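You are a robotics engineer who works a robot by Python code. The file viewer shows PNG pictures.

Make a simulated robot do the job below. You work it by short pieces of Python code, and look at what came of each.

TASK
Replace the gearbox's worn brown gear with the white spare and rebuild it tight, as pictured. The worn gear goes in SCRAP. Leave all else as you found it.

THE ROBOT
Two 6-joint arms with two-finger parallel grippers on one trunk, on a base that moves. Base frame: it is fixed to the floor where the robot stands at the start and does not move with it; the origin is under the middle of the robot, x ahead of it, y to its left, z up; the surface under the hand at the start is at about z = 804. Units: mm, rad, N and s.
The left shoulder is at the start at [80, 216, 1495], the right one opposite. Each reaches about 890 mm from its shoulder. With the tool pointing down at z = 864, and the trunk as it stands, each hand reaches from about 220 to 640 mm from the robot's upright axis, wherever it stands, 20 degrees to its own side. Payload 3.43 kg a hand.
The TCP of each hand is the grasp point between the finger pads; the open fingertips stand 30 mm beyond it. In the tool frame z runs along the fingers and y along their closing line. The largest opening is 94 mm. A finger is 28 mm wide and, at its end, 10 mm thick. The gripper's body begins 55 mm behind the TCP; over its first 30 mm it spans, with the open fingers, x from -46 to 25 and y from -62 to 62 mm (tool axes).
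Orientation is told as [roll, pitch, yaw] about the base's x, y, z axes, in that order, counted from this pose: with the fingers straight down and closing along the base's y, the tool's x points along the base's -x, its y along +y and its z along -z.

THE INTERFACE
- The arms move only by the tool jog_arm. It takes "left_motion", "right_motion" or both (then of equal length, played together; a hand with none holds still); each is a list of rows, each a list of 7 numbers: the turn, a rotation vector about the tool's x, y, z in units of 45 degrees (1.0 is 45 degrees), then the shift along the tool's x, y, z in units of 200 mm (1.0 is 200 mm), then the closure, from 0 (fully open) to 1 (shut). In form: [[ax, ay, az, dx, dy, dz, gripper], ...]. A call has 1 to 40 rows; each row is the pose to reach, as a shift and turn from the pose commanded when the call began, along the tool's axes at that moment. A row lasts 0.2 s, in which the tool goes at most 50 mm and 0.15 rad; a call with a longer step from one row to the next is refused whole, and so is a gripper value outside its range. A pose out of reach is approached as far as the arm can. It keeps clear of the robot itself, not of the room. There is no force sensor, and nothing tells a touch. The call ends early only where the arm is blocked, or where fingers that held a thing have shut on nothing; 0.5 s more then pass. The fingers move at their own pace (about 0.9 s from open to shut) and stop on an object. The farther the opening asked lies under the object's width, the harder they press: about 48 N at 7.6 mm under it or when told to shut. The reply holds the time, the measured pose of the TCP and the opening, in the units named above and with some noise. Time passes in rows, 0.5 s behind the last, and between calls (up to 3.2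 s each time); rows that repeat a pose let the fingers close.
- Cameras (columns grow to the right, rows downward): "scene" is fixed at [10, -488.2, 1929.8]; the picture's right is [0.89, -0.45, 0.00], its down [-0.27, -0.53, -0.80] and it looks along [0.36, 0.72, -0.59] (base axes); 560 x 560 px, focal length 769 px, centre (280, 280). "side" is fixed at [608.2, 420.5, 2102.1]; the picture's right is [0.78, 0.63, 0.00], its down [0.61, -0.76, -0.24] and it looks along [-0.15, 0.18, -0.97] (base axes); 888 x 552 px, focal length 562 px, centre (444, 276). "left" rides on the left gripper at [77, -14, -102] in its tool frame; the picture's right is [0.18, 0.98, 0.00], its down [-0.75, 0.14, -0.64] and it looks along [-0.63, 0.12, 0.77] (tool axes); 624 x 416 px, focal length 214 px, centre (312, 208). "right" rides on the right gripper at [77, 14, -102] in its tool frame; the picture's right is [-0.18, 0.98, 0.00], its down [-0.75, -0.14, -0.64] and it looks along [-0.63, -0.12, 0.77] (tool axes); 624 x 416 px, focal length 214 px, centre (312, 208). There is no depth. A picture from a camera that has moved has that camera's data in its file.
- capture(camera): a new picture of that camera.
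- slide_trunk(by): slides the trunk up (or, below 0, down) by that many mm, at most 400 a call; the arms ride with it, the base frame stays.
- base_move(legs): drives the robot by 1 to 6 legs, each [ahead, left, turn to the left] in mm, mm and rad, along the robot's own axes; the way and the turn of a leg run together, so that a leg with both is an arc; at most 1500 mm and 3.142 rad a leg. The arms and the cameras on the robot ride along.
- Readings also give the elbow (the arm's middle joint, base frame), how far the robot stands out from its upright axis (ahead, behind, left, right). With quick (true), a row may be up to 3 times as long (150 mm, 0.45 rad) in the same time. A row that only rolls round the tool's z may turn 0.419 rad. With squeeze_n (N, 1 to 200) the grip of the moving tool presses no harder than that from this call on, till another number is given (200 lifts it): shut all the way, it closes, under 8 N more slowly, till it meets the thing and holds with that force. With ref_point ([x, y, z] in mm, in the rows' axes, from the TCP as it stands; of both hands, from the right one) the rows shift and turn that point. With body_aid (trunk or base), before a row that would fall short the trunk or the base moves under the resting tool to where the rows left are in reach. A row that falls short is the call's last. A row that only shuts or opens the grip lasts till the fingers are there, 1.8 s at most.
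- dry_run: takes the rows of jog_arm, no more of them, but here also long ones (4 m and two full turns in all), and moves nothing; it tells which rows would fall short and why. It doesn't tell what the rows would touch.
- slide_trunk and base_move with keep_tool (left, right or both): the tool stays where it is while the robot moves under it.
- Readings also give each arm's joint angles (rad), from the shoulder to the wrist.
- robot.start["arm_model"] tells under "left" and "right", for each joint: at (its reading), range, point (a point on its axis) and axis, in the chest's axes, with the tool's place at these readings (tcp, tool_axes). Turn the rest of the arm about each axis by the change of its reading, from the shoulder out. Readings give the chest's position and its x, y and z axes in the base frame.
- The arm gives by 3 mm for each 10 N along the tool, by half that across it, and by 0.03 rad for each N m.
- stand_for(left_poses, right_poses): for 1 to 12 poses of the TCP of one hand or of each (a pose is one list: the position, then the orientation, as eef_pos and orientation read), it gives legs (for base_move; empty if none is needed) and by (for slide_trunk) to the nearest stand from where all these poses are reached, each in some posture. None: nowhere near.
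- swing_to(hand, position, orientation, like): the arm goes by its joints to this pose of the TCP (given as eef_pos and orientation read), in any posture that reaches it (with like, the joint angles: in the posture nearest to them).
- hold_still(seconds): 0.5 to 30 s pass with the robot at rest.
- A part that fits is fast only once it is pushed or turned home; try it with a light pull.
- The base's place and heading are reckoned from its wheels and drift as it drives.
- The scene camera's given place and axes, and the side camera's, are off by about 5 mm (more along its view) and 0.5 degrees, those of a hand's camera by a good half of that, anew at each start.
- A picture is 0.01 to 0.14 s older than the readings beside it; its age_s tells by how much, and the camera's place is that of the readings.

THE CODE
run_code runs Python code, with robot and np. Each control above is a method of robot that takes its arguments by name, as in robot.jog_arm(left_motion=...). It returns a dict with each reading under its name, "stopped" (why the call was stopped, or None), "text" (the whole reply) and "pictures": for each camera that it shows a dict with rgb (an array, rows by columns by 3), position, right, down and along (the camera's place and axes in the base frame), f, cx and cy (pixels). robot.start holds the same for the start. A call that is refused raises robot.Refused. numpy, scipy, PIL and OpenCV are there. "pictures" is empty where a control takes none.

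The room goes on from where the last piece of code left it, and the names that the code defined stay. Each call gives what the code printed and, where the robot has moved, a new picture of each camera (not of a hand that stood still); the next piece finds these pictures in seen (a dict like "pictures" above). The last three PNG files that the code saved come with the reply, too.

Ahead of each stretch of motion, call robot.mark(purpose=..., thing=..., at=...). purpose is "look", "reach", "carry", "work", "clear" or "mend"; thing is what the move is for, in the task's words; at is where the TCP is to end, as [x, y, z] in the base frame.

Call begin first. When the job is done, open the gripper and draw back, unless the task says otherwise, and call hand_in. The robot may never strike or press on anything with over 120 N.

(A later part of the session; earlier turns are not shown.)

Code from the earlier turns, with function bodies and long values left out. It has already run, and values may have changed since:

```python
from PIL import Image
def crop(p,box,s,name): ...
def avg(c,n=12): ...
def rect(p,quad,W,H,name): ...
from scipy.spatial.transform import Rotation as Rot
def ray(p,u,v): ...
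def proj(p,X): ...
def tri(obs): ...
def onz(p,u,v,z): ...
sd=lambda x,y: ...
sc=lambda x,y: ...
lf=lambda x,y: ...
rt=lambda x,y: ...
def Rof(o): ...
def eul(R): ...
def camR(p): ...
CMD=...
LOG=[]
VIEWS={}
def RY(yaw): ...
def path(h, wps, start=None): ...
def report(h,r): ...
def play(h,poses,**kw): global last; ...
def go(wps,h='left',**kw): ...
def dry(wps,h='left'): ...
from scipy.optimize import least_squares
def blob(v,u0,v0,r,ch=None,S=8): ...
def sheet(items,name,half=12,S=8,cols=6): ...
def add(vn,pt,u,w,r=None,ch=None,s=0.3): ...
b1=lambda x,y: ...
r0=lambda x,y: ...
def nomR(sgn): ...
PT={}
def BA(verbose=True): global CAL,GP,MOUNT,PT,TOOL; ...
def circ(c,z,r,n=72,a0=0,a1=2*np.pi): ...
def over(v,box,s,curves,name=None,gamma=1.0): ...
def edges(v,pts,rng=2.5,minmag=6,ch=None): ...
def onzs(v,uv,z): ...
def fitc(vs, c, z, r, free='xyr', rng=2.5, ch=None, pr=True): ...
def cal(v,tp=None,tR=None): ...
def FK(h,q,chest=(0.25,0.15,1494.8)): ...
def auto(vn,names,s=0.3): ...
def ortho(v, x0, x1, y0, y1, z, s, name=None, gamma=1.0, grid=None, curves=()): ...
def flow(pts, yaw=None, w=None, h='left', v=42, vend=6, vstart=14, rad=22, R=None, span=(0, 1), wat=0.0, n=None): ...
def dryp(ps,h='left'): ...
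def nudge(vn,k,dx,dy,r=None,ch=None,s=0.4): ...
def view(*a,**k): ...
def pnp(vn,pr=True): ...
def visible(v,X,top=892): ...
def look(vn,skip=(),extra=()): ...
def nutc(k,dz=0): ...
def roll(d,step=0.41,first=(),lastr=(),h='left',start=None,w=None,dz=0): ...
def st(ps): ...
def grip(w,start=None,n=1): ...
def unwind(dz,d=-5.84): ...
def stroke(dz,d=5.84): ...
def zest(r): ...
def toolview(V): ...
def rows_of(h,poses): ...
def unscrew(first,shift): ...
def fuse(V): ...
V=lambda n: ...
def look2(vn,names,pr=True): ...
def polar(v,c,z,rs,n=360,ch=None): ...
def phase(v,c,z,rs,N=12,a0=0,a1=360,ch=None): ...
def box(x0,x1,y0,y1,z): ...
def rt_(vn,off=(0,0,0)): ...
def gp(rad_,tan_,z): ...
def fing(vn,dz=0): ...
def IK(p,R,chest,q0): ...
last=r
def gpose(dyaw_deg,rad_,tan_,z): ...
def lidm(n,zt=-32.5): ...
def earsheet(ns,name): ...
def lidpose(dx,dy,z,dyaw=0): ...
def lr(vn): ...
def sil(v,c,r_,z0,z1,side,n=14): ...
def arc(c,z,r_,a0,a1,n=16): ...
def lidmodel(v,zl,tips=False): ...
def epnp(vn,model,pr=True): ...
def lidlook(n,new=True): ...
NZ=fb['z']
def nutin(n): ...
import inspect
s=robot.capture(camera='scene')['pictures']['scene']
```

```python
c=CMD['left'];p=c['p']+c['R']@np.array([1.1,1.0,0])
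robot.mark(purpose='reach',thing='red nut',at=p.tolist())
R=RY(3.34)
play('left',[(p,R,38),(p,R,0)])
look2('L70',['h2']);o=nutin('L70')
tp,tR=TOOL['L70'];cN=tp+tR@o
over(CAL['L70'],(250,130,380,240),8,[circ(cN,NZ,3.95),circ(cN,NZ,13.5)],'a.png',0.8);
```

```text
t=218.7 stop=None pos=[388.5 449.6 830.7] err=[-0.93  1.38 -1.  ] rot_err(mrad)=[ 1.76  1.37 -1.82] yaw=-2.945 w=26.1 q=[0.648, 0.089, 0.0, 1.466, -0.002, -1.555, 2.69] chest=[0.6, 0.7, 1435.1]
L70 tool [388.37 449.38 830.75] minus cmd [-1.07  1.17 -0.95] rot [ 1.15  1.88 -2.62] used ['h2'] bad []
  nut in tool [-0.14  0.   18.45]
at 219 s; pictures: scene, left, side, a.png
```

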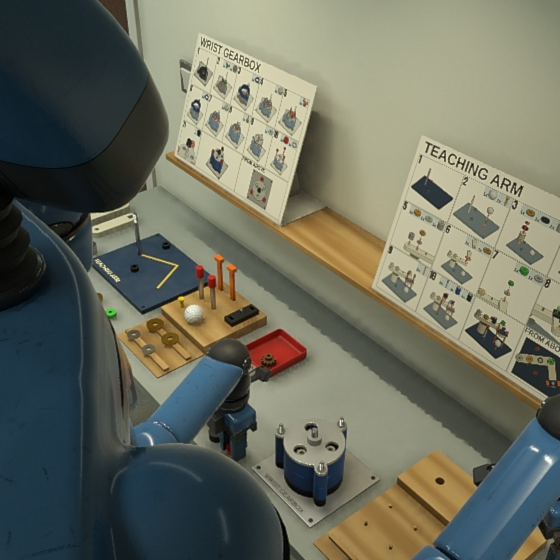

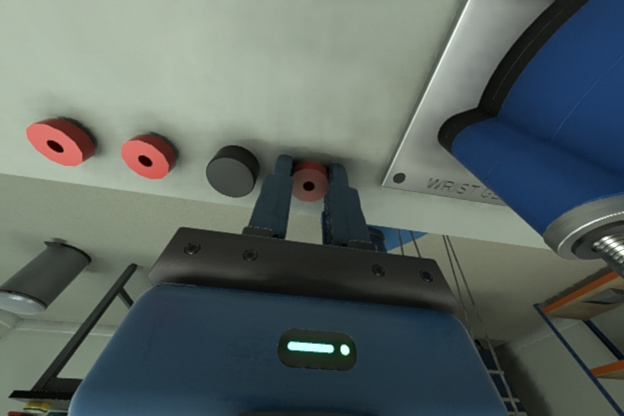

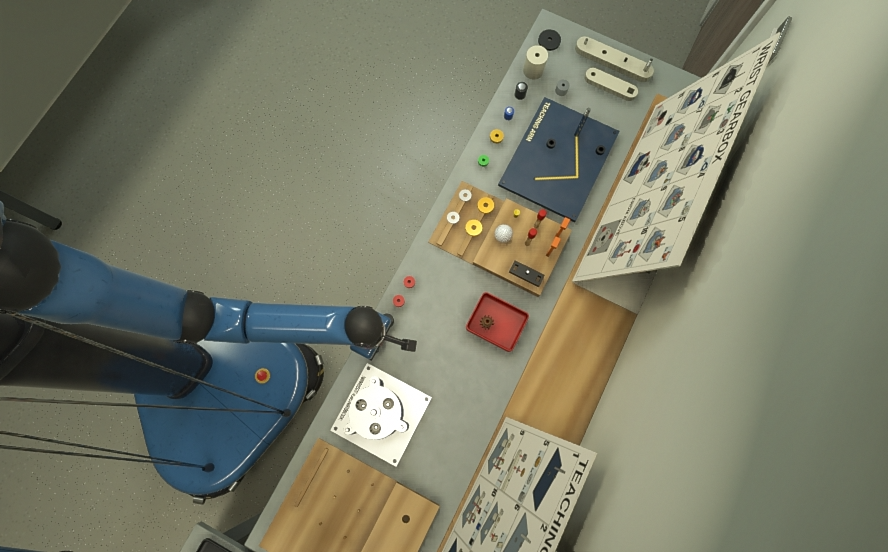

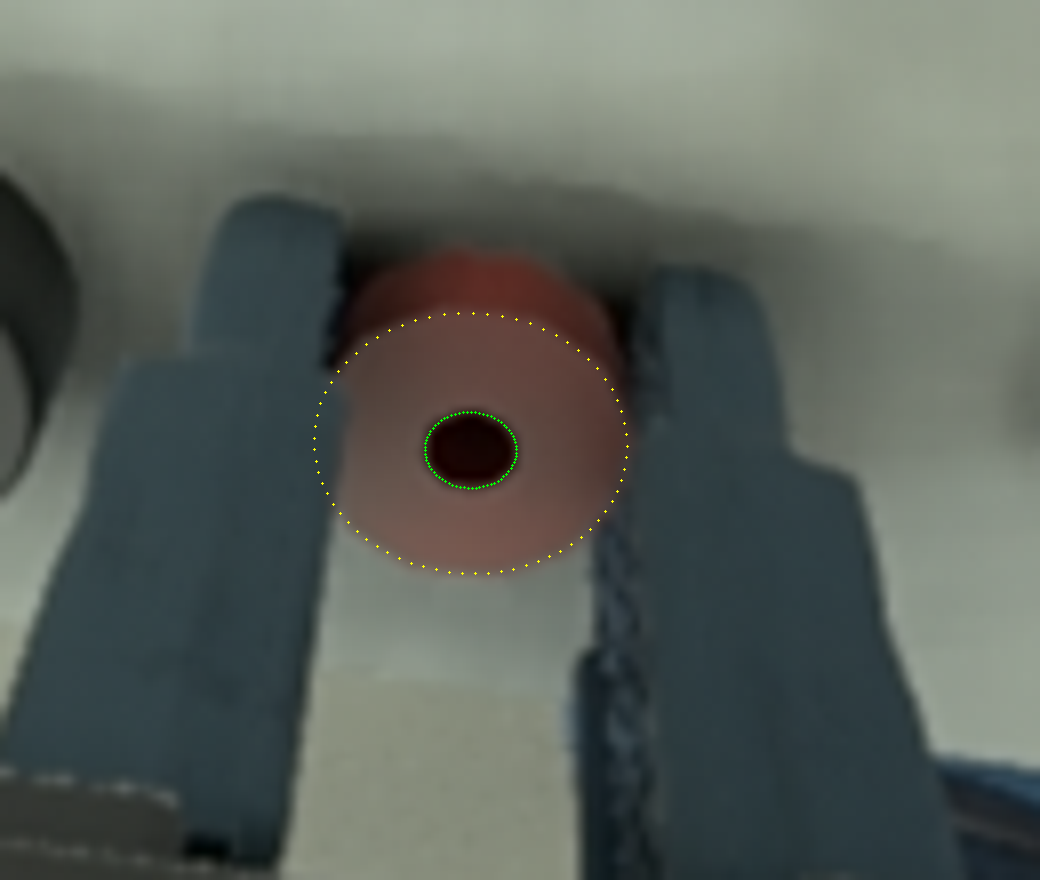

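```python
NO={'B':o}
B=PT['B'];c=CMD['left']['p']
robot.mark(purpose='carry',thing='red nut',at=[B[0],B[1],930.5])
ps=flow([[c[0],c[1],966],[B[0],B[1],966],[B[0],B[1],948]],rad=40,vend=4)
print(np.array([p[0] for p in ps]))
play('left',ps)
look2('L71',['h2','h4','C','h3','hole'])
tp,tR=TOOL['L71'];cN=tp+tR@NO['B'];print('nut top',cN,'bottom',tp+tR@(NO['B']+[0,0,15.3])-B)
over(CAL['L71'],(250,110,380,240),8,[circ(cN,cN[2],3.95),circ(cN,cN[2],13.5),circ(B,893,10),circ(B,891.5,14)],'a.png',0.8);
```

```text
[[389.43 448.22 850.04]
 [389.43 448.22 878.82]
 [389.43 448.22 916.73]
 [395.2  442.04 954.  ]
 [416.74 418.94 966.  ]
 [435.84 398.46 966.  ]
 [450.19 383.08 965.88]
 [454.46 378.5  955.11]
 [454.46 378.5  948.  ]]
t=221.0 stop=None pos=[453.9 380.  946.1] err=[-0.56  1.5  -1.9 ] rot_err(mrad)=[ 1.76  1.37 -0.82] yaw=-2.944 w=26.1 q=[0.41, 0.162, 0.0, 1.738, -0.002, -1.901, 2.927] chest=[0.6, 0.7, 1435.1]
L71 tool [453.82 378.5  947.05] minus cmd [-0.64 -0.   -0.95] rot [ 1.36 -0.06 -1.15] used ['h2', 'h4', 'C'] bad []
nut top [453.68 378.49 928.6 ] bottom [-0.78  0.02  3.65]
at 221 s; pictures: scene, left, side, a.png
```

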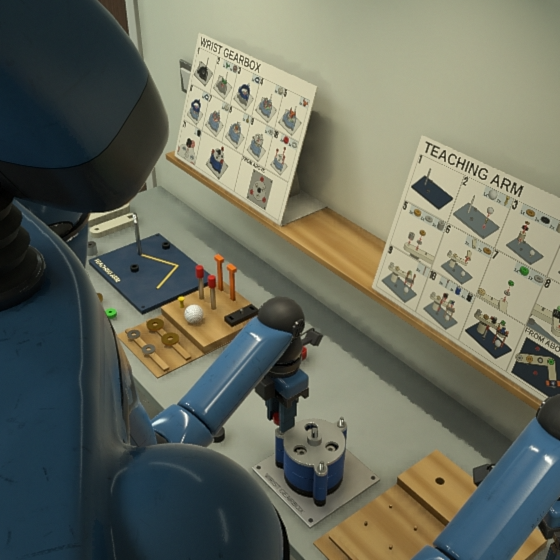

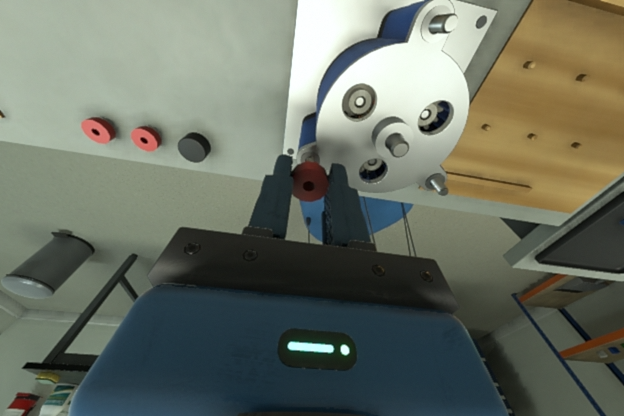

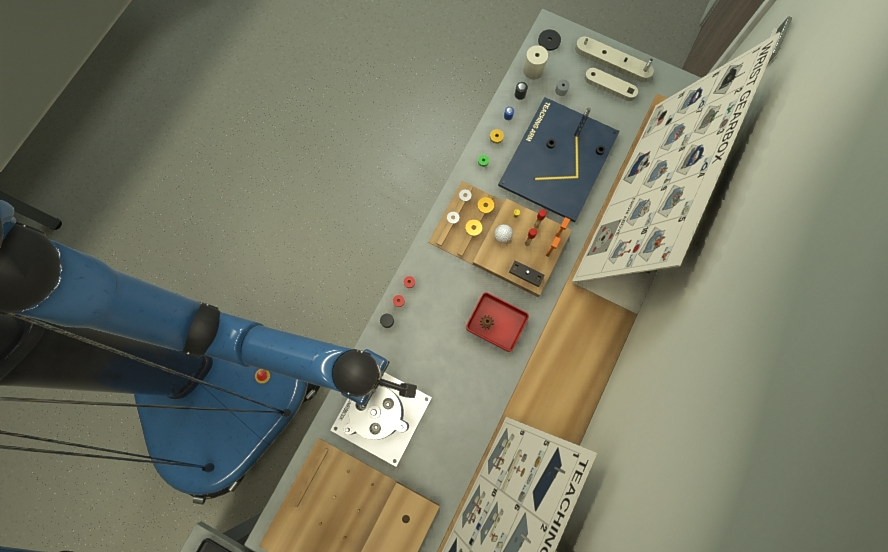

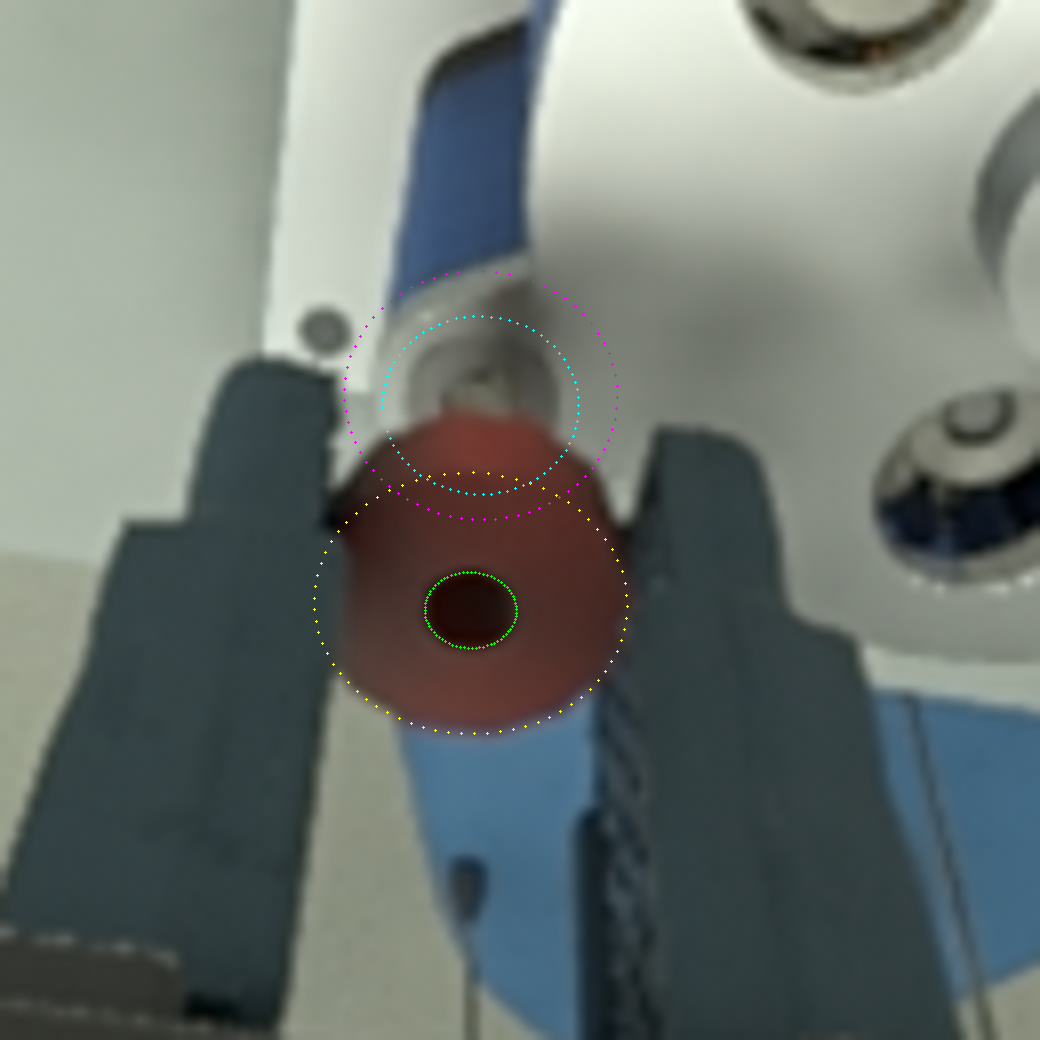

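```python
R=CMD['left']['R'];xy=B[:2]+[0.6,0]
r=go([dict(p=[*xy,945.5],n=1),dict(p=[*xy,939.5],v=2)])
z=zest(r);print('z',z,z-939.5)
if z-939.5<1.2:
    r=go([dict(p=[*(B[:2]+[0.3,0]),930],v=3.2)]);print('z',zest(r))
look2('L72',['h2','h4','C'])
tp,tR=TOOL['L72'];cN=tp+tR@NO['B'];print('nut top',cN,cN-B)
over(CAL['L72'],(250,110,380,240),8,[circ(cN,cN[2],3.95),circ(cN,cN[2],13.5)],'a.png',0.7);
```

```text
t=222.1 stop=None pos=[454.  378.8 938. ] err=[-1.06  0.3  -1.5 ] rot_err(mrad)=[ 0.2   4.12 -2.82] yaw=-2.946 w=26.1 q=[0.41, 0.159, 0.0, 1.717, -0.002, -1.876, 2.927] chest=[0.6, 0.7, 1435.1]
z 938.2557845777752 -1.2442154222247837
t=222.9 stop=None pos=[453.2 378.2 930.7] err=[-1.56 -0.3   0.7 ] rot_err(mrad)=[-1.76  3.73 -2.81] yaw=-2.946 w=26.1 q=[0.41, 0.155, 0.0, 1.698, -0.002, -1.854, 2.927] chest=[0.9, 0.5, 1435.2]
z 931.2197469430989
L72 tool [454.25 378.02 931.39] minus cmd [-0.51 -0.48  1.39] rot [-0.51  1.17 -1.86] used ['h4', 'C'] bad ['h2']
nut top [454.09 377.98 912.94] [-0.37 -0.52  3.28]
at 223 s; pictures: scene, left, side, a.png
```

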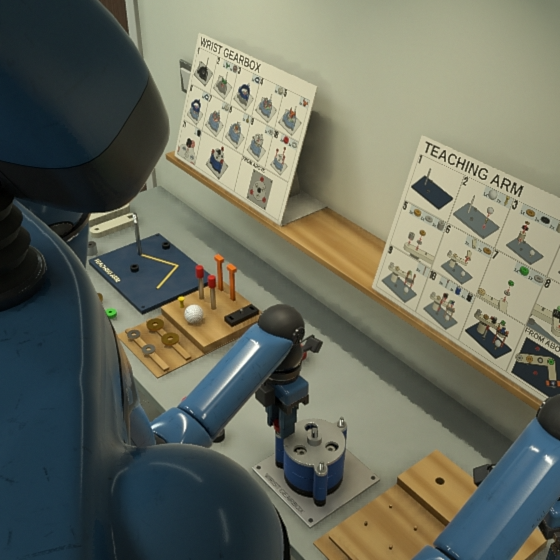

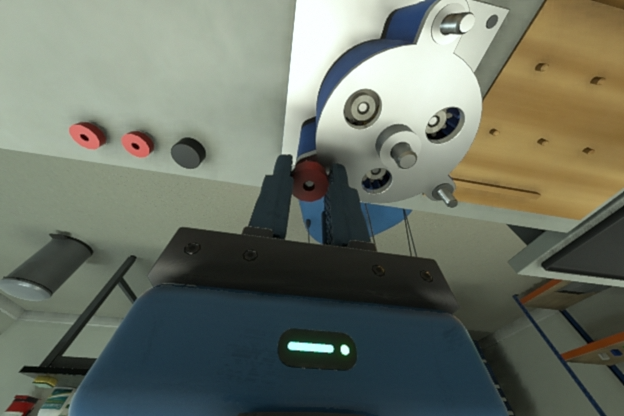

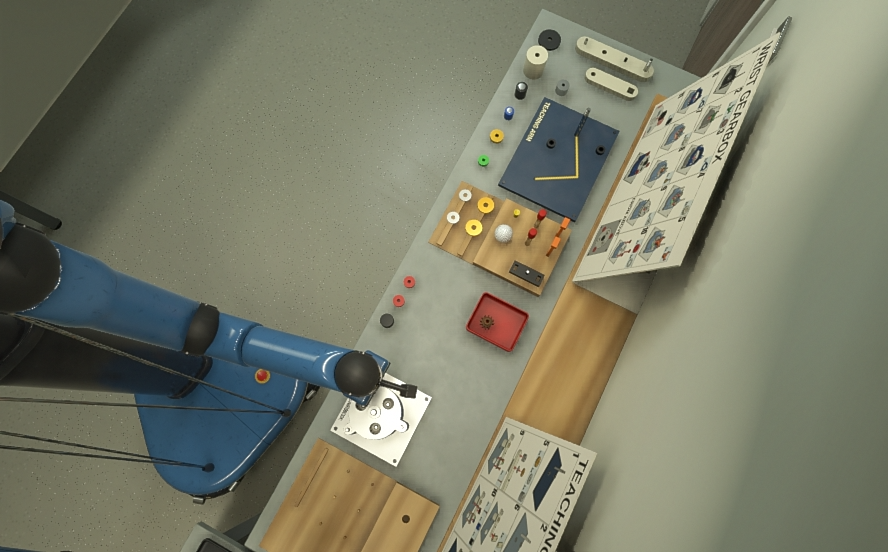

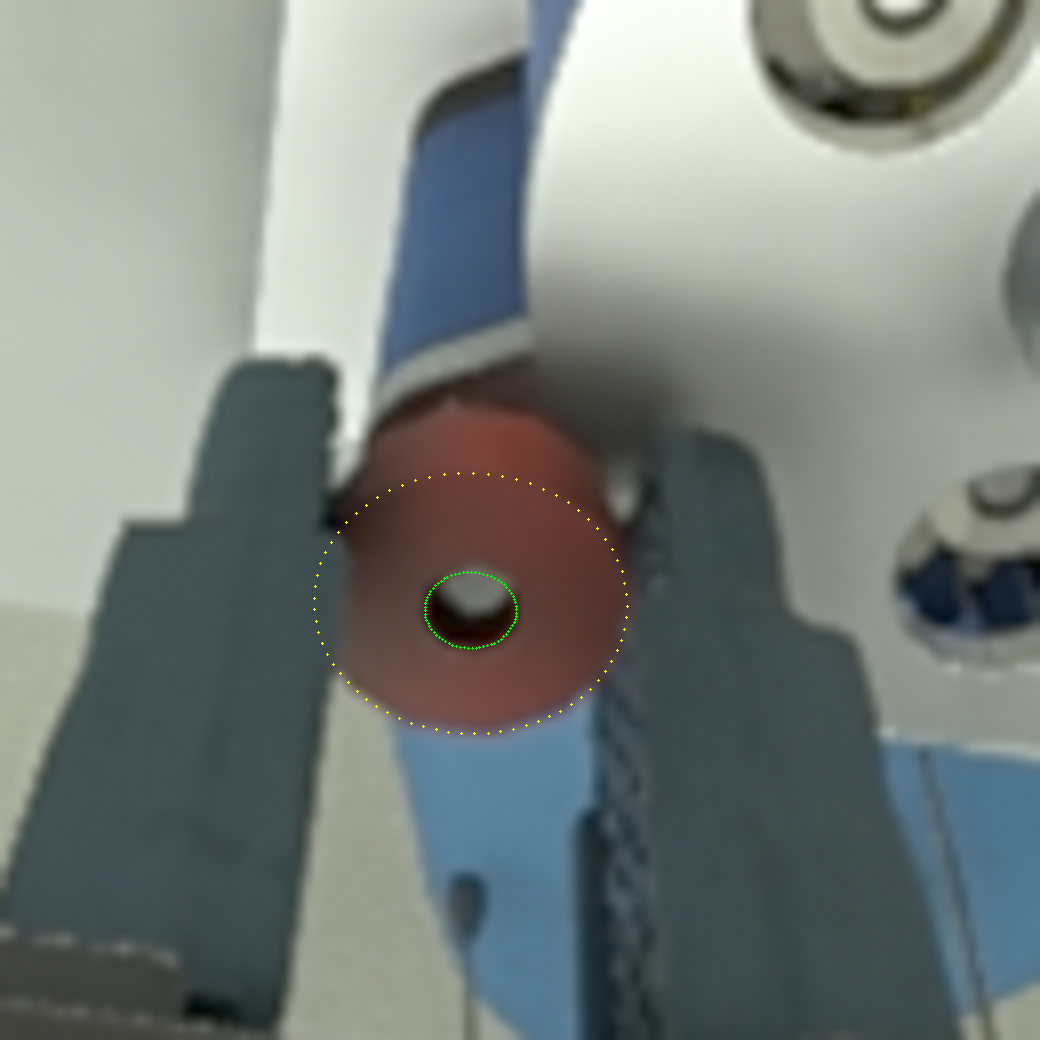

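```python
robot.mark(purpose='work',thing='red nut',at=[B[0],B[1],926])
r=play('left',stroke(-1.0,-5.84));print('z',zest(r))
v=view('L73');Image.fromarray(v['rgb']).crop((250,110,380,240)).resize((1040,1040),Image.BICUBIC).save('a.png')
```

```text
t=226.3 stop=None pos=[455.7 378.5 929.9] err=[0.94 0.   0.9 ] rot_err(mrad)=[-0.8 -0.6  0. ] yaw=-2.5 w=26.1 q=[0.41, 0.154, 0.0, 1.695, 0.0, -1.85, -2.909] chest=[-0.3, -0.8, 1435.1]
z 929.4017605329019
at 226 s; pictures: scene, left, side, a.png
```

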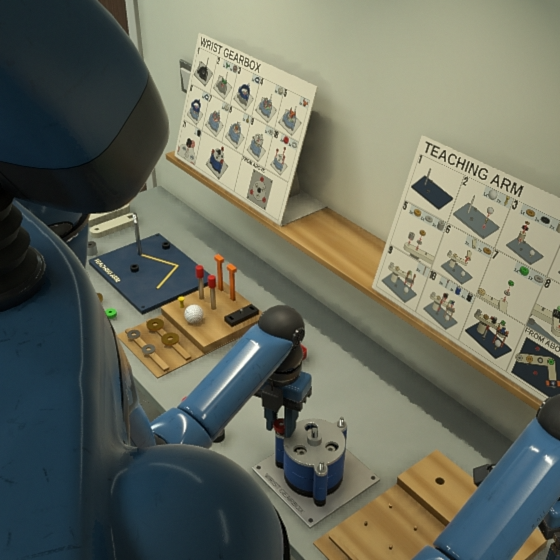

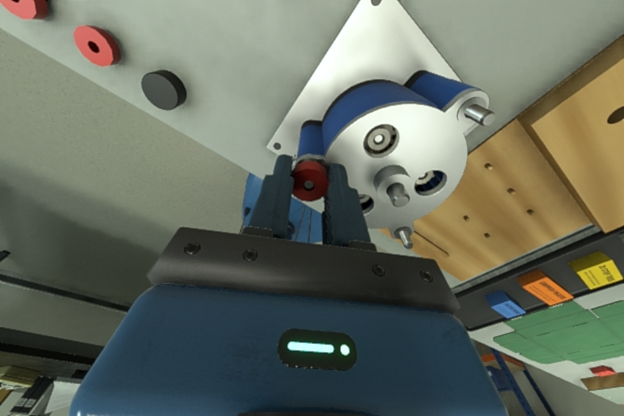

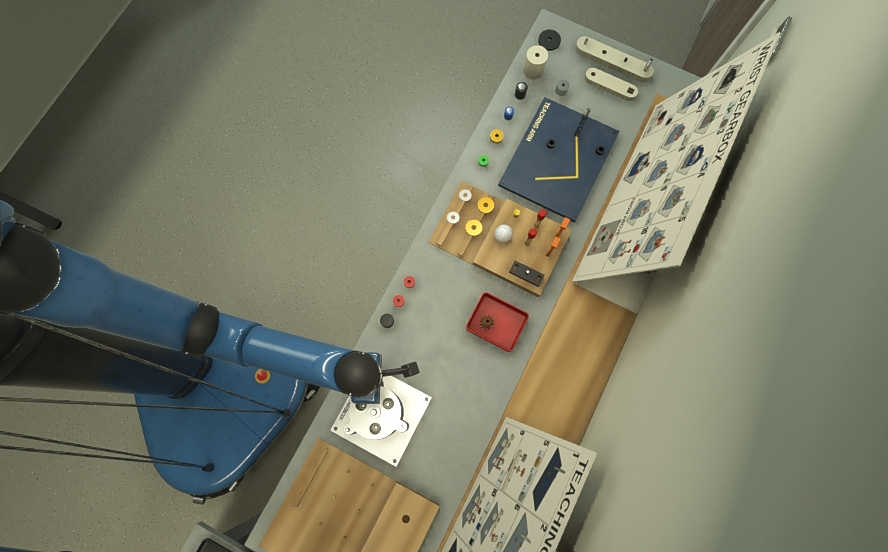

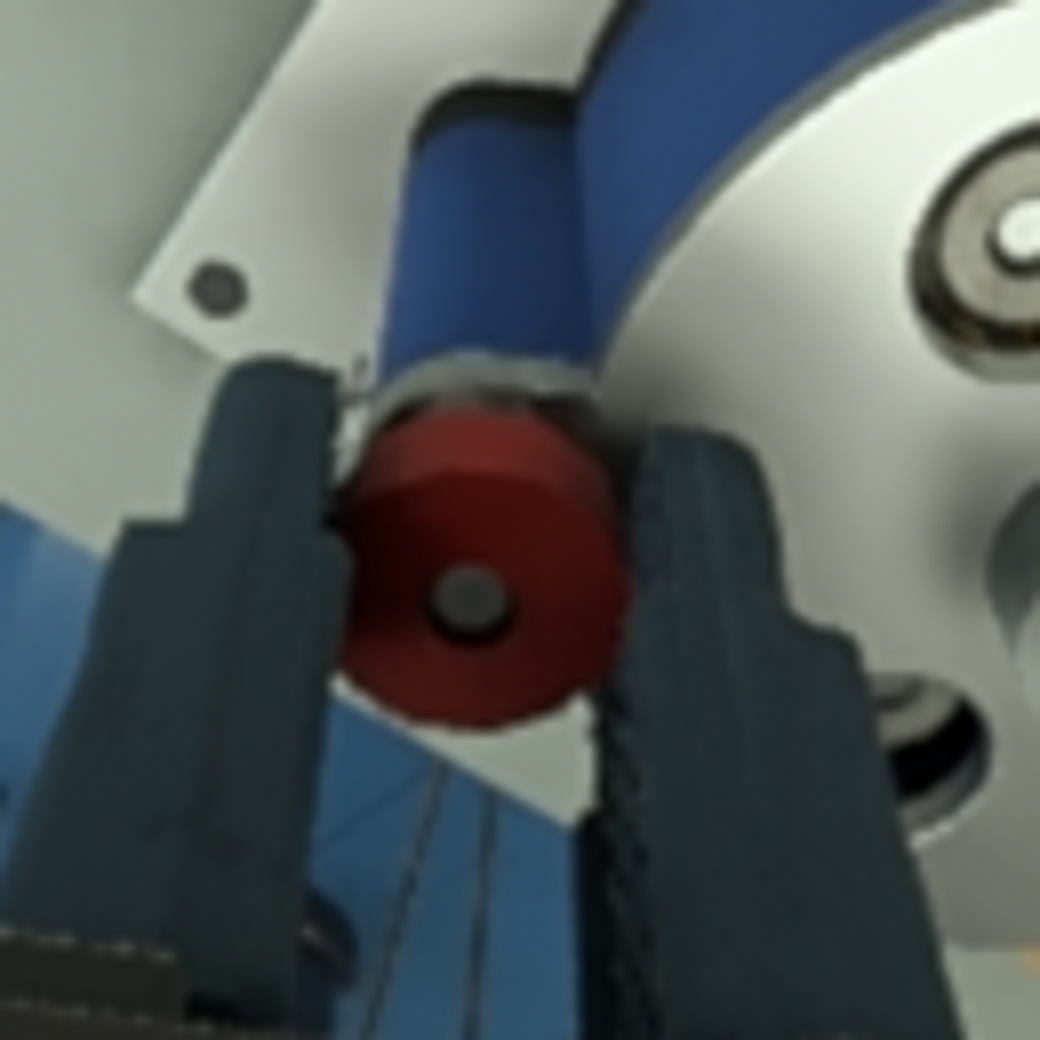

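```python
for k in range(2):
    r=play('left',unwind(0,5.84))
    r=play('left',stroke(-1.0,-5.84));print('z',zest(r))
v=view('L74');Image.fromarray(v['rgb']).crop((250,110,380,240)).resize((1040,1040),Image.BICUBIC).save('a.png')
```

```text
t=231.1 stop=None pos=[453.7 378.8 928. ] err=[-1.06  0.3  -1.  ] rot_err(mrad)=[-2.94 -0.59 -2.81] yaw=-2.946 w=26.1 q=[0.414, 0.152, 0.0, 1.693, 0.003, -1.843, 2.927] chest=[-0.0, -0.5, 1435.1]
t=234.6 stop=None pos=[453.1 377.7 927. ] err=[-1.66 -0.8  -1.  ] rot_err(mrad)=[-2.4  -1.79 -1.  ] yaw=-2.501 w=26.1 q=[0.412, 0.15, 0.0, 1.689, 0.003, -1.84, -2.913] chest=[0.1, -0.8, 1435.1]
z 926.4278065156435
t=239.3 stop=None pos=[453.6 376.8 928. ] err=[-1.16 -1.7   0.  ] rot_err(mrad)=[1.76 1.38 5.18] yaw=-2.938 w=26.3 q=[0.41, 0.15, 0.0, 1.693, -0.002, -1.841, 2.936] chest=[-0.2, -0.3, 1435.1]
t=242.8 stop=None pos=[453.4 378.3 925.6] err=[-1.36 -0.2  -1.4 ] rot_err(mrad)=[-4.58  2.82 -6.99] yaw=-2.507 w=26.2 q=[0.412, 0.154, 0.0, 1.684, 0.003, -1.841, -2.918] chest=[-0.0, -0.8, 1435.1]
z 925.511370251011
at 243 s; pictures: scene, left, side, a.png
```

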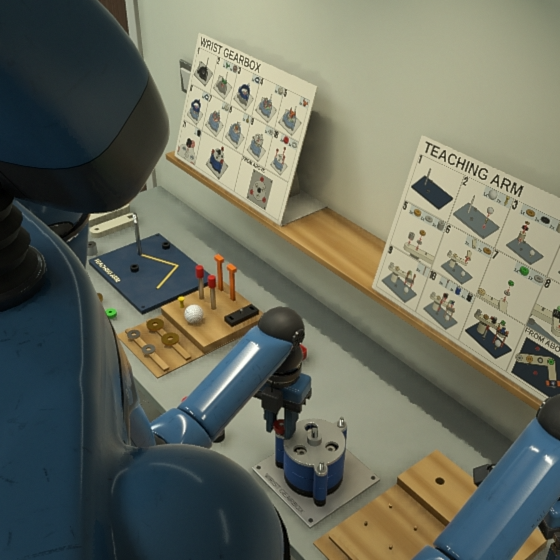

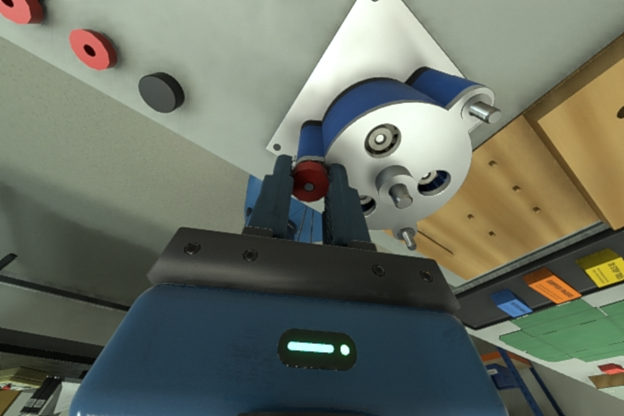

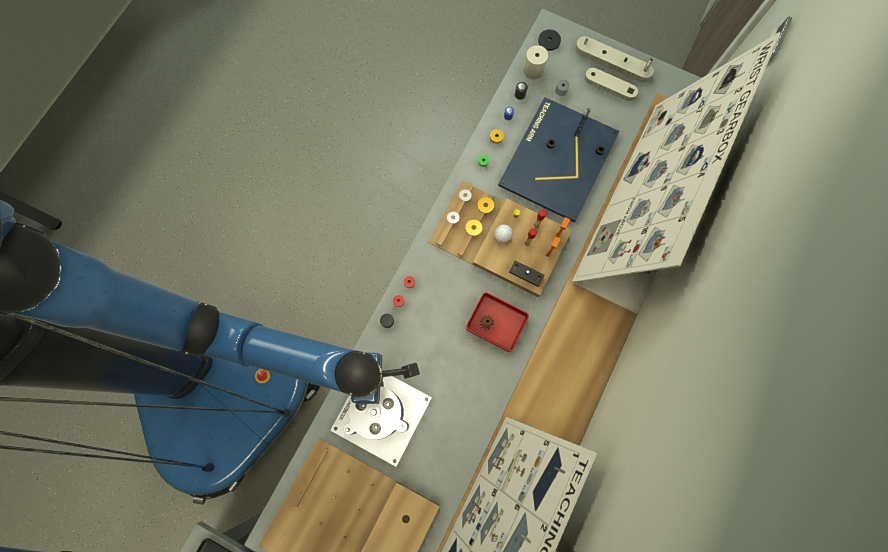

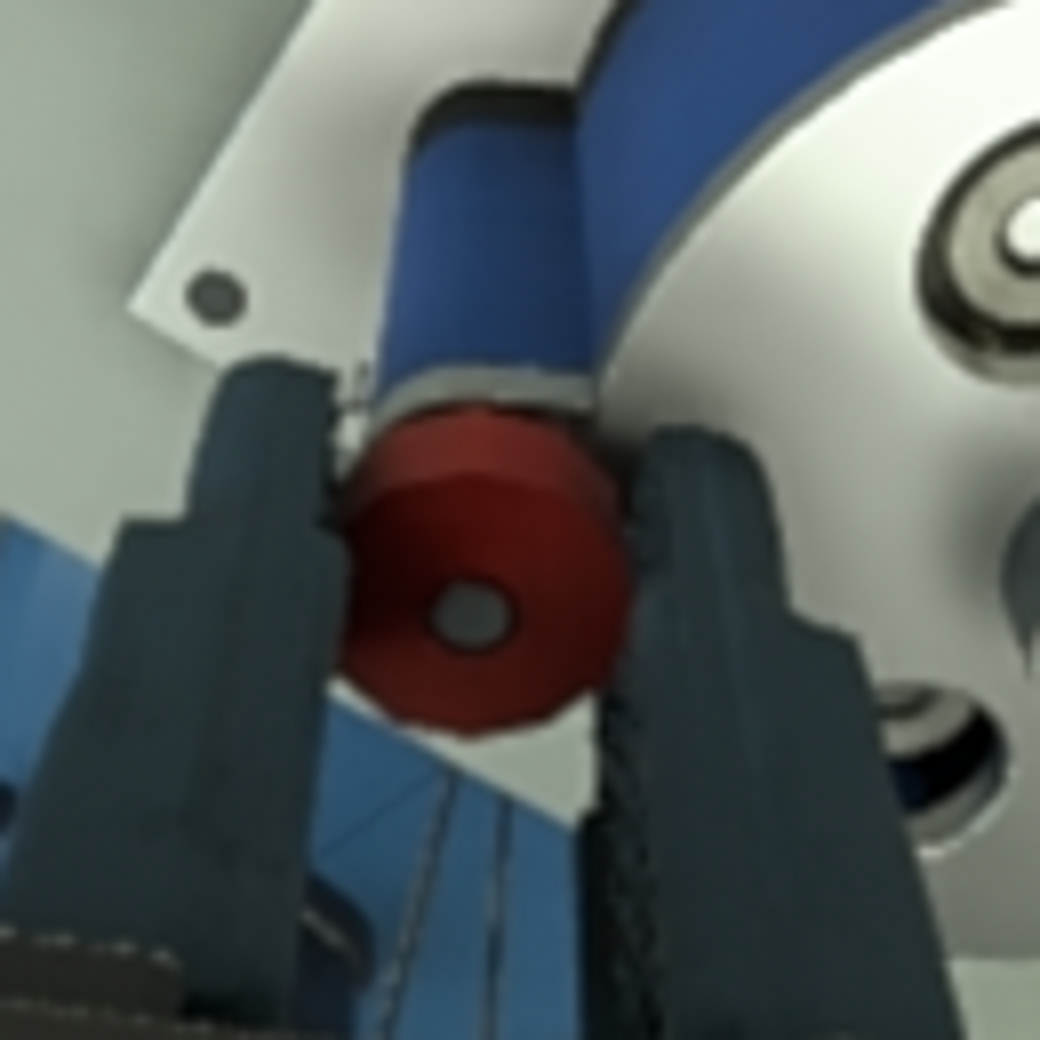

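```python
def cmpv(names,box=(280,150,342,212),s=10,g=0.6,fn='a.png'):
    Image.fromarray(np.hstack([over(VIEWS[n],box,s,[],None,g) for n in names])).save(fn)
cmpv(['L10','L74'])
def prot(n,pr=True,z0=-18.5):
    tv=toolview(VIEWS[n])
    f=fitc([(tv,-50,50),(tv,130,230)],[0,0],z0,13.6,'xyr',3,ch=0,pr=False)
    best=None
    out=[]
    for dz in [-2,-1,0,1,2,3]:
        g=fitc([(tv,0,360)],[f['x'],f['y']],z0+dz,3.1,'zy',1.2,ch=1,pr=False);out.append(g['z']-z0)
    if pr: print(n,{k:round(float(x),2) for k,x in f.items()},np.array(out))
    return np.median(out)
for n in ['L10','L13','L15','L73','L74']: prot(n)
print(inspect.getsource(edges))
```

```text
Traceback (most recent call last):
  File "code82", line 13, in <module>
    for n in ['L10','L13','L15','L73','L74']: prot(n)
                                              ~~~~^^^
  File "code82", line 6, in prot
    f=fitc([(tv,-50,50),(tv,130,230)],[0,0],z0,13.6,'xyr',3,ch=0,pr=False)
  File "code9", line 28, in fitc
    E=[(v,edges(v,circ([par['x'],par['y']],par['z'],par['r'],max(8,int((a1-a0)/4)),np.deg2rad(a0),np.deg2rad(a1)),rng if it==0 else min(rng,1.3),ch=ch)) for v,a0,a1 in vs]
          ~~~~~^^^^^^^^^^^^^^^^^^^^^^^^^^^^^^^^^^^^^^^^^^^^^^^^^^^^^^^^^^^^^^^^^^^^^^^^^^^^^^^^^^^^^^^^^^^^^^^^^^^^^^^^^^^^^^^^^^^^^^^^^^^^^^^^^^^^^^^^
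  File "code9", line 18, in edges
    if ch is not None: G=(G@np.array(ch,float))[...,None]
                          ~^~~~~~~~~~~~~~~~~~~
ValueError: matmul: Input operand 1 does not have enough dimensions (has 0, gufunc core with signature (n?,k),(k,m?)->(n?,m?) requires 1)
at 243 s; pictures: a.png
```

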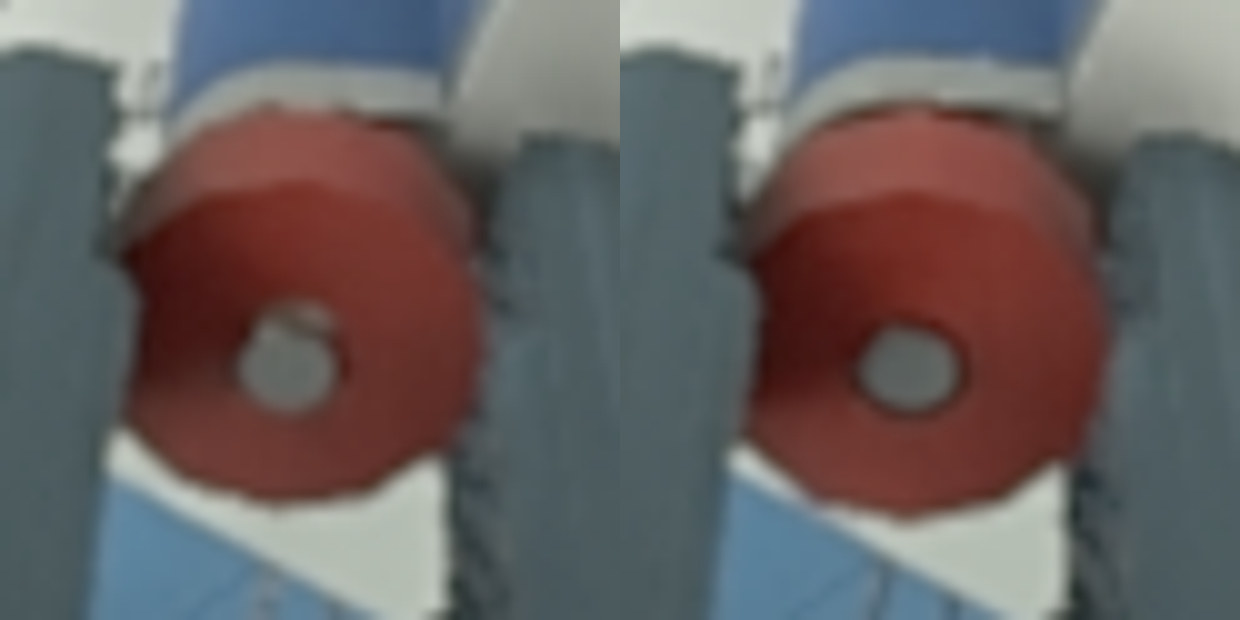

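```python
def prot(n,pr=True,z0=-18.5):
    tv=toolview(VIEWS[n])
    f=fitc([(tv,-50,50),(tv,130,230)],[0,0],z0,13.6,'xyr',3,pr=False)
    out=[]
    for dz in [-2,-1,0,1,2,3]:
        g=fitc([(tv,-120,120)],[f['x'],f['y']],z0+dz,3.1,'zy',1.2,ch=[0,1,1],pr=False);out.append(g['z']-z0)
    if pr: print(n,{k:round(float(x),2) for k,x in f.items()},np.array(out))
    return np.median(out)
for n in ['L10','L13','L15','L73','L74']: prot(n)
```

```text
L10 {'x': -0.57, 'y': -0.0, 'z': -18.5, 'r': 13.46} [2.08 2.11 2.12 2.12 2.12 2.13]
L13 {'x': 1.61, 'y': 0.22, 'z': -18.5, 'r': 13.61} [0.81 0.82 0.81 0.82 0.82 0.81]
L15 {'x': 0.5, 'y': 0.2, 'z': -18.5, 'r': 13.58} [-0.07 -0.08 -0.07 -0.08 -0.07 -0.07]
L73 {'x': -0.07, 'y': 0.09, 'z': -18.5, 'r': 13.51} [-1.5  -1.5  -1.51 -1.51  1.8   1.77]
L74 {'x': 0.3, 'y': 0.22, 'z': -18.5, 'r': 13.65} [0.61 0.6  0.61 0.6  0.6  0.61]
at 243 s; pictures: none, as the robot has not moved
```

```python
r=play('left',unwind(0,5.84))
r=play('left',stroke(-0.5,-5.84));print('z',zest(r))
view('L75');prot('L75');cmpv(['L10','L75'])
```

```text
t=247.3 stop=None pos=[453.5 378.7 925.6] err=[-1.26  0.2  -1.4 ] rot_err(mrad)=[-2.94 -0.59 -0.81] yaw=-2.944 w=26.5 q=[0.412, 0.152, 0.0, 1.686, 0.003, -1.84, 2.929] chest=[-0.2, -0.6, 1435.1]
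t=250.8 stop=None pos=[453.8 376.7 925.2] err=[-0.96 -1.8  -1.3 ] rot_err(mrad)=[  0.38  -2.2  -10.  ] yaw=-2.51 w=26.5 q=[0.41, 0.15, 0.0, 1.686, 0.002, -1.834, -2.918] chest=[0.1, -0.3, 1435.1]
z 925.211962372302
L75 {'x': 0.57, 'y': 0.27, 'z': -18.5, 'r': 13.73} [1.57 1.58 1.6  1.59 1.59 1.59]
at 251 s; pictures: scene, side, a.png
```

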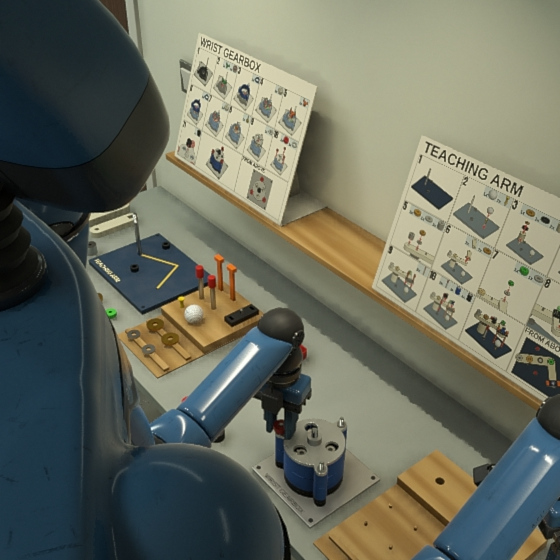

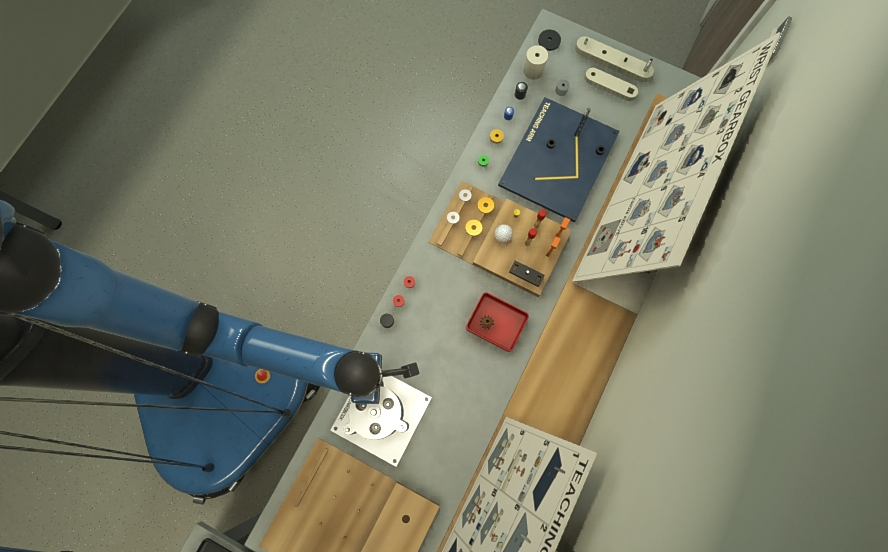

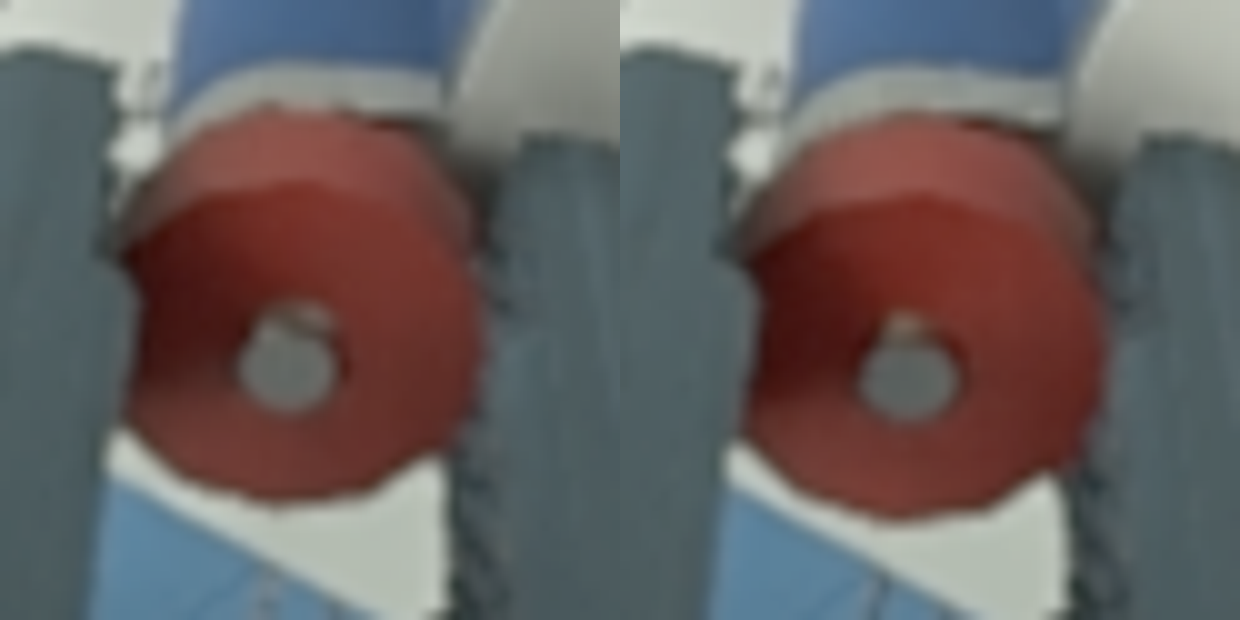

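```python
def lag(r):
    c=CMD['left'];q=r['left_joint angles']
    a=1000*Rot.from_matrix(Rof(r['left_orientation'])@c['R'].T).as_rotvec()[2]
    ca=np.array(r['chest axes']);b=q[0]+q[6]+q[4]*np.cos(q[5])+np.arctan2(ca[0][1],ca[0][0])-eul(c['R'])[2];b=1000*((b+np.pi)%(2*np.pi)-np.pi)
    return a,b
r=play('left',unwind(0,5.84))
tot=0
for d in [1.64,0.6,0.6]:
    r=play('left',roll(-d));tot+=d;L=lag(r);print('  turned',tot,'lag',L)
    n='L76_%d'%int(tot*100);view(n)
    if np.mean(L)>10 or r['stopped']: break
prot(n);cmpv(['L76_164',n])
```

```text
t=255.1 stop=None pos=[452.6 379.  925.8] err=[-2.16  0.5  -0.7 ] rot_err(mrad)=[ 2.36 -1.56  2.19] yaw=-2.941 w=26.6 q=[0.408, 0.15, 0.0, 1.688, -0.003, -1.836, 2.932] chest=[-0.3, -0.5, 1435.1]
t=256.3 stop=None pos=[453.8 378.8 925.9] err=[-0.96  0.3  -0.6 ] rot_err(mrad)=[ 1.51 -3.84  2.  ] yaw=1.702 w=26.6 q=[0.412, 0.15, 0.0, 1.686, 0.002, -1.834, 1.292] chest=[1.0, 0.9, 1436.0]
  turned 1.64 lag (np.float64(1.9979971666661913), np.float64(3.579649549665831))
t=257.1 stop=None pos=[454.5 378.  926.2] err=[-0.26 -0.5  -0.3 ] rot_err(mrad)=[-0.92 -4.02  3.  ] yaw=1.103 w=26.4 q=[0.414, 0.15, 0.0, 1.686, 0.003, -1.834, 0.693] chest=[1.0, -0.8, 1436.0]
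  turned 2.2399999999999998 lag (np.float64(2.9979957499987617), np.float64(6.01947432766714))
t=258.0 stop=None pos=[453.8 376.9 926.3] err=[-0.96 -1.6  -0.2 ] rot_err(mrad)=[-1.75 -0.97 14.  ] yaw=0.514 w=26.2 q=[0.412, 0.15, 0.0, 1.688, 0.002, -1.836, 0.103] chest=[0.9, -1.0, 1436.1]
  turned 2.84 lag (np.float64(13.999995333302634), np.float64(14.47578834760277))
L76_284 {'x': 1.59, 'y': -0.03, 'z': -18.5, 'r': 13.62} [2.3  2.28 2.3  2.3  2.3  2.3 ]
at 258 s; pictures: scene, left, side, a.png
```

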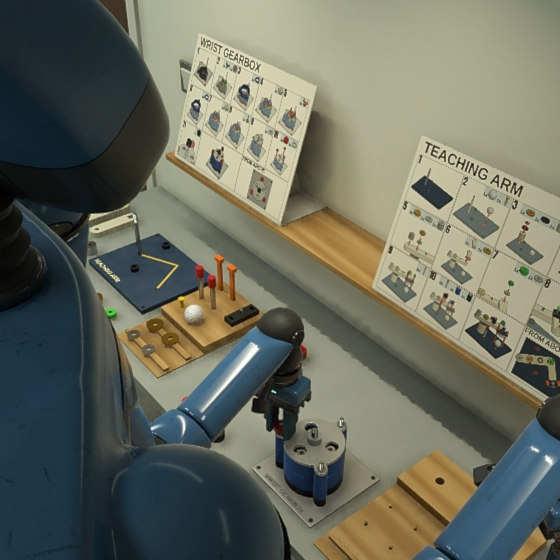

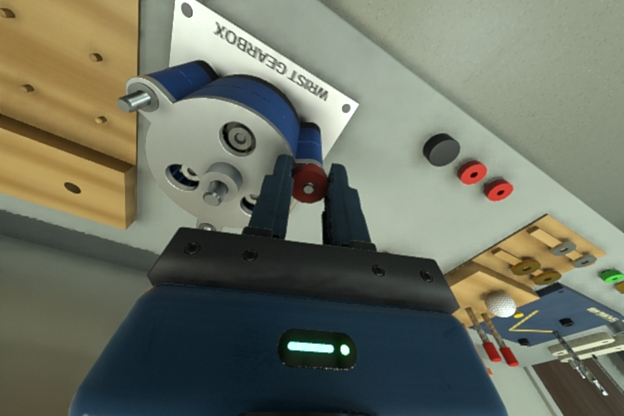

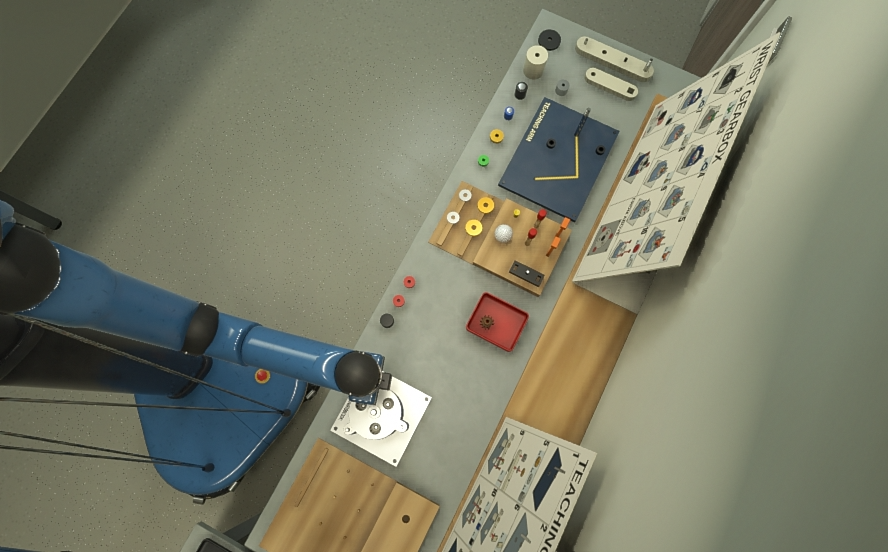

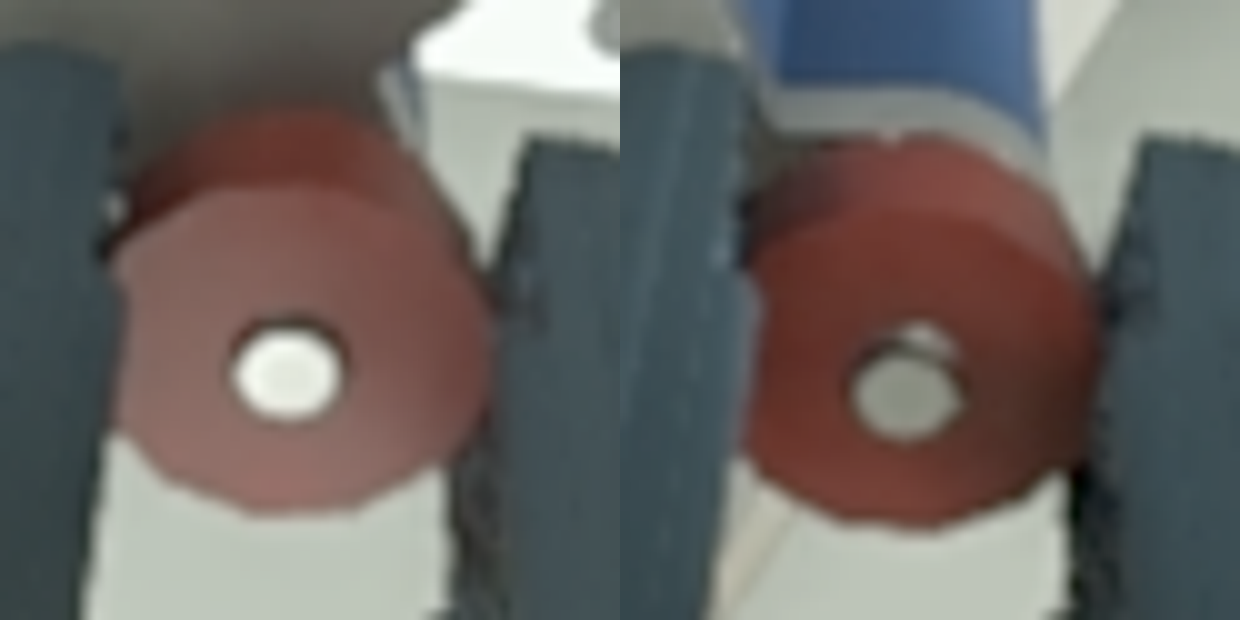

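```python
def poly(n,z0=-18.5,N=12,pr=True,arcs=((-65,65),(125,235))):
    tv=toolview(VIEWS[n]);f=fitc([(tv,-50,50),(tv,130,230)],[0,0],z0,13.6,'xyr',3,pr=False)
    E=np.vstack([onzs(tv,edges(tv,circ([f['x'],f['y']],z0,f['r'],60,*np.deg2rad(a)),1.3),z0)[:,:2] for a in arcs])
    def res(x):
        d=E-x[:2];th=np.arctan2(d[:,1],d[:,0]);u=(th-x[3]+np.pi/N)%(2*np.pi/N)-np.pi/N
        return np.linalg.norm(d,axis=1)*np.cos(u)-x[2]-x[4]*np.cos(2*th)-x[5]*np.sin(2*th)
    S=[least_squares(res,[f['x'],f['y'],f['r'],p,0,0],loss='cauchy',f_scale=0.15) for p in np.arange(0,2*np.pi/N,0.06)]
    s=min(S,key=lambda s:s.cost);yaw=eul(VIEWS[n]['tR'])[2];per=360/N
    ph=np.rad2deg(s.x[3])%per;wp=(ph+np.rad2deg(yaw))%per
    if pr: print(n,'centre',s.x[:2],'apothem %.2f'%s.x[2],'phase in hand %.1f'%ph,'in room %.1f'%wp,'cost %.2f (worst %.2f)'%(s.cost,max(q.cost for q in S)))
    return ph,wp
ks=[k for k in VIEWS if k.startswith('L76')];print(ks)
for n in ['L9','L10','L73','L74','L75']+ks: poly(n)
for n in ks: prot(n)
cmpv(ks,s=8)
```

```text
['L76_164', 'L76_223', 'L76_284']
L9 centre [-1.85  1.01] apothem 13.21 phase in hand 20.3 in room 26.9 cost 0.36 (worst 0.36)
L10 centre [-0.59 -0.04] apothem 13.32 phase in hand 20.1 in room 26.6 cost 0.50 (worst 0.50)
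L73 centre [-0.09  0.09] apothem 13.35 phase in hand 2.4 in room 9.2 cost 0.63 (worst 0.63)
L74 centre [0.32 0.19] apothem 13.47 phase in hand 25.2 in room 1.5 cost 0.53 (worst 0.53)
L75 centre [0.59 0.18] apothem 13.49 phase in hand 20.2 in room 26.5 cost 0.60 (worst 0.60)
L76_164 centre [-0.06 -0.03] apothem 13.65 phase in hand 15.7 in room 23.2 cost 0.60 (worst 0.60)
L76_223 centre [ 0.31 -0.06] apothem 13.53 phase in hand 20.1 in room 23.3 cost 0.56 (worst 0.56)
L76_284 centre [ 1.56 -0.05] apothem 13.46 phase in hand 4.0 in room 3.5 cost 0.52 (worst 0.52)
L76_164 {'x': -0.04, 'y': -0.01, 'z': -18.5, 'r': 13.72} [2.03 2.07 2.06 2.08 2.07 2.08]
L76_223 {'x': 0.32, 'y': -0.01, 'z': -18.5, 'r': 13.64} [2.27 2.28 2.27 2.28 2.28 2.28]
L76_284 {'x': 1.59, 'y': -0.03, 'z': -18.5, 'r': 13.62} [2.3  2.28 2.3  2.3  2.3  2.3 ]
at 258 s; pictures: a.png
```

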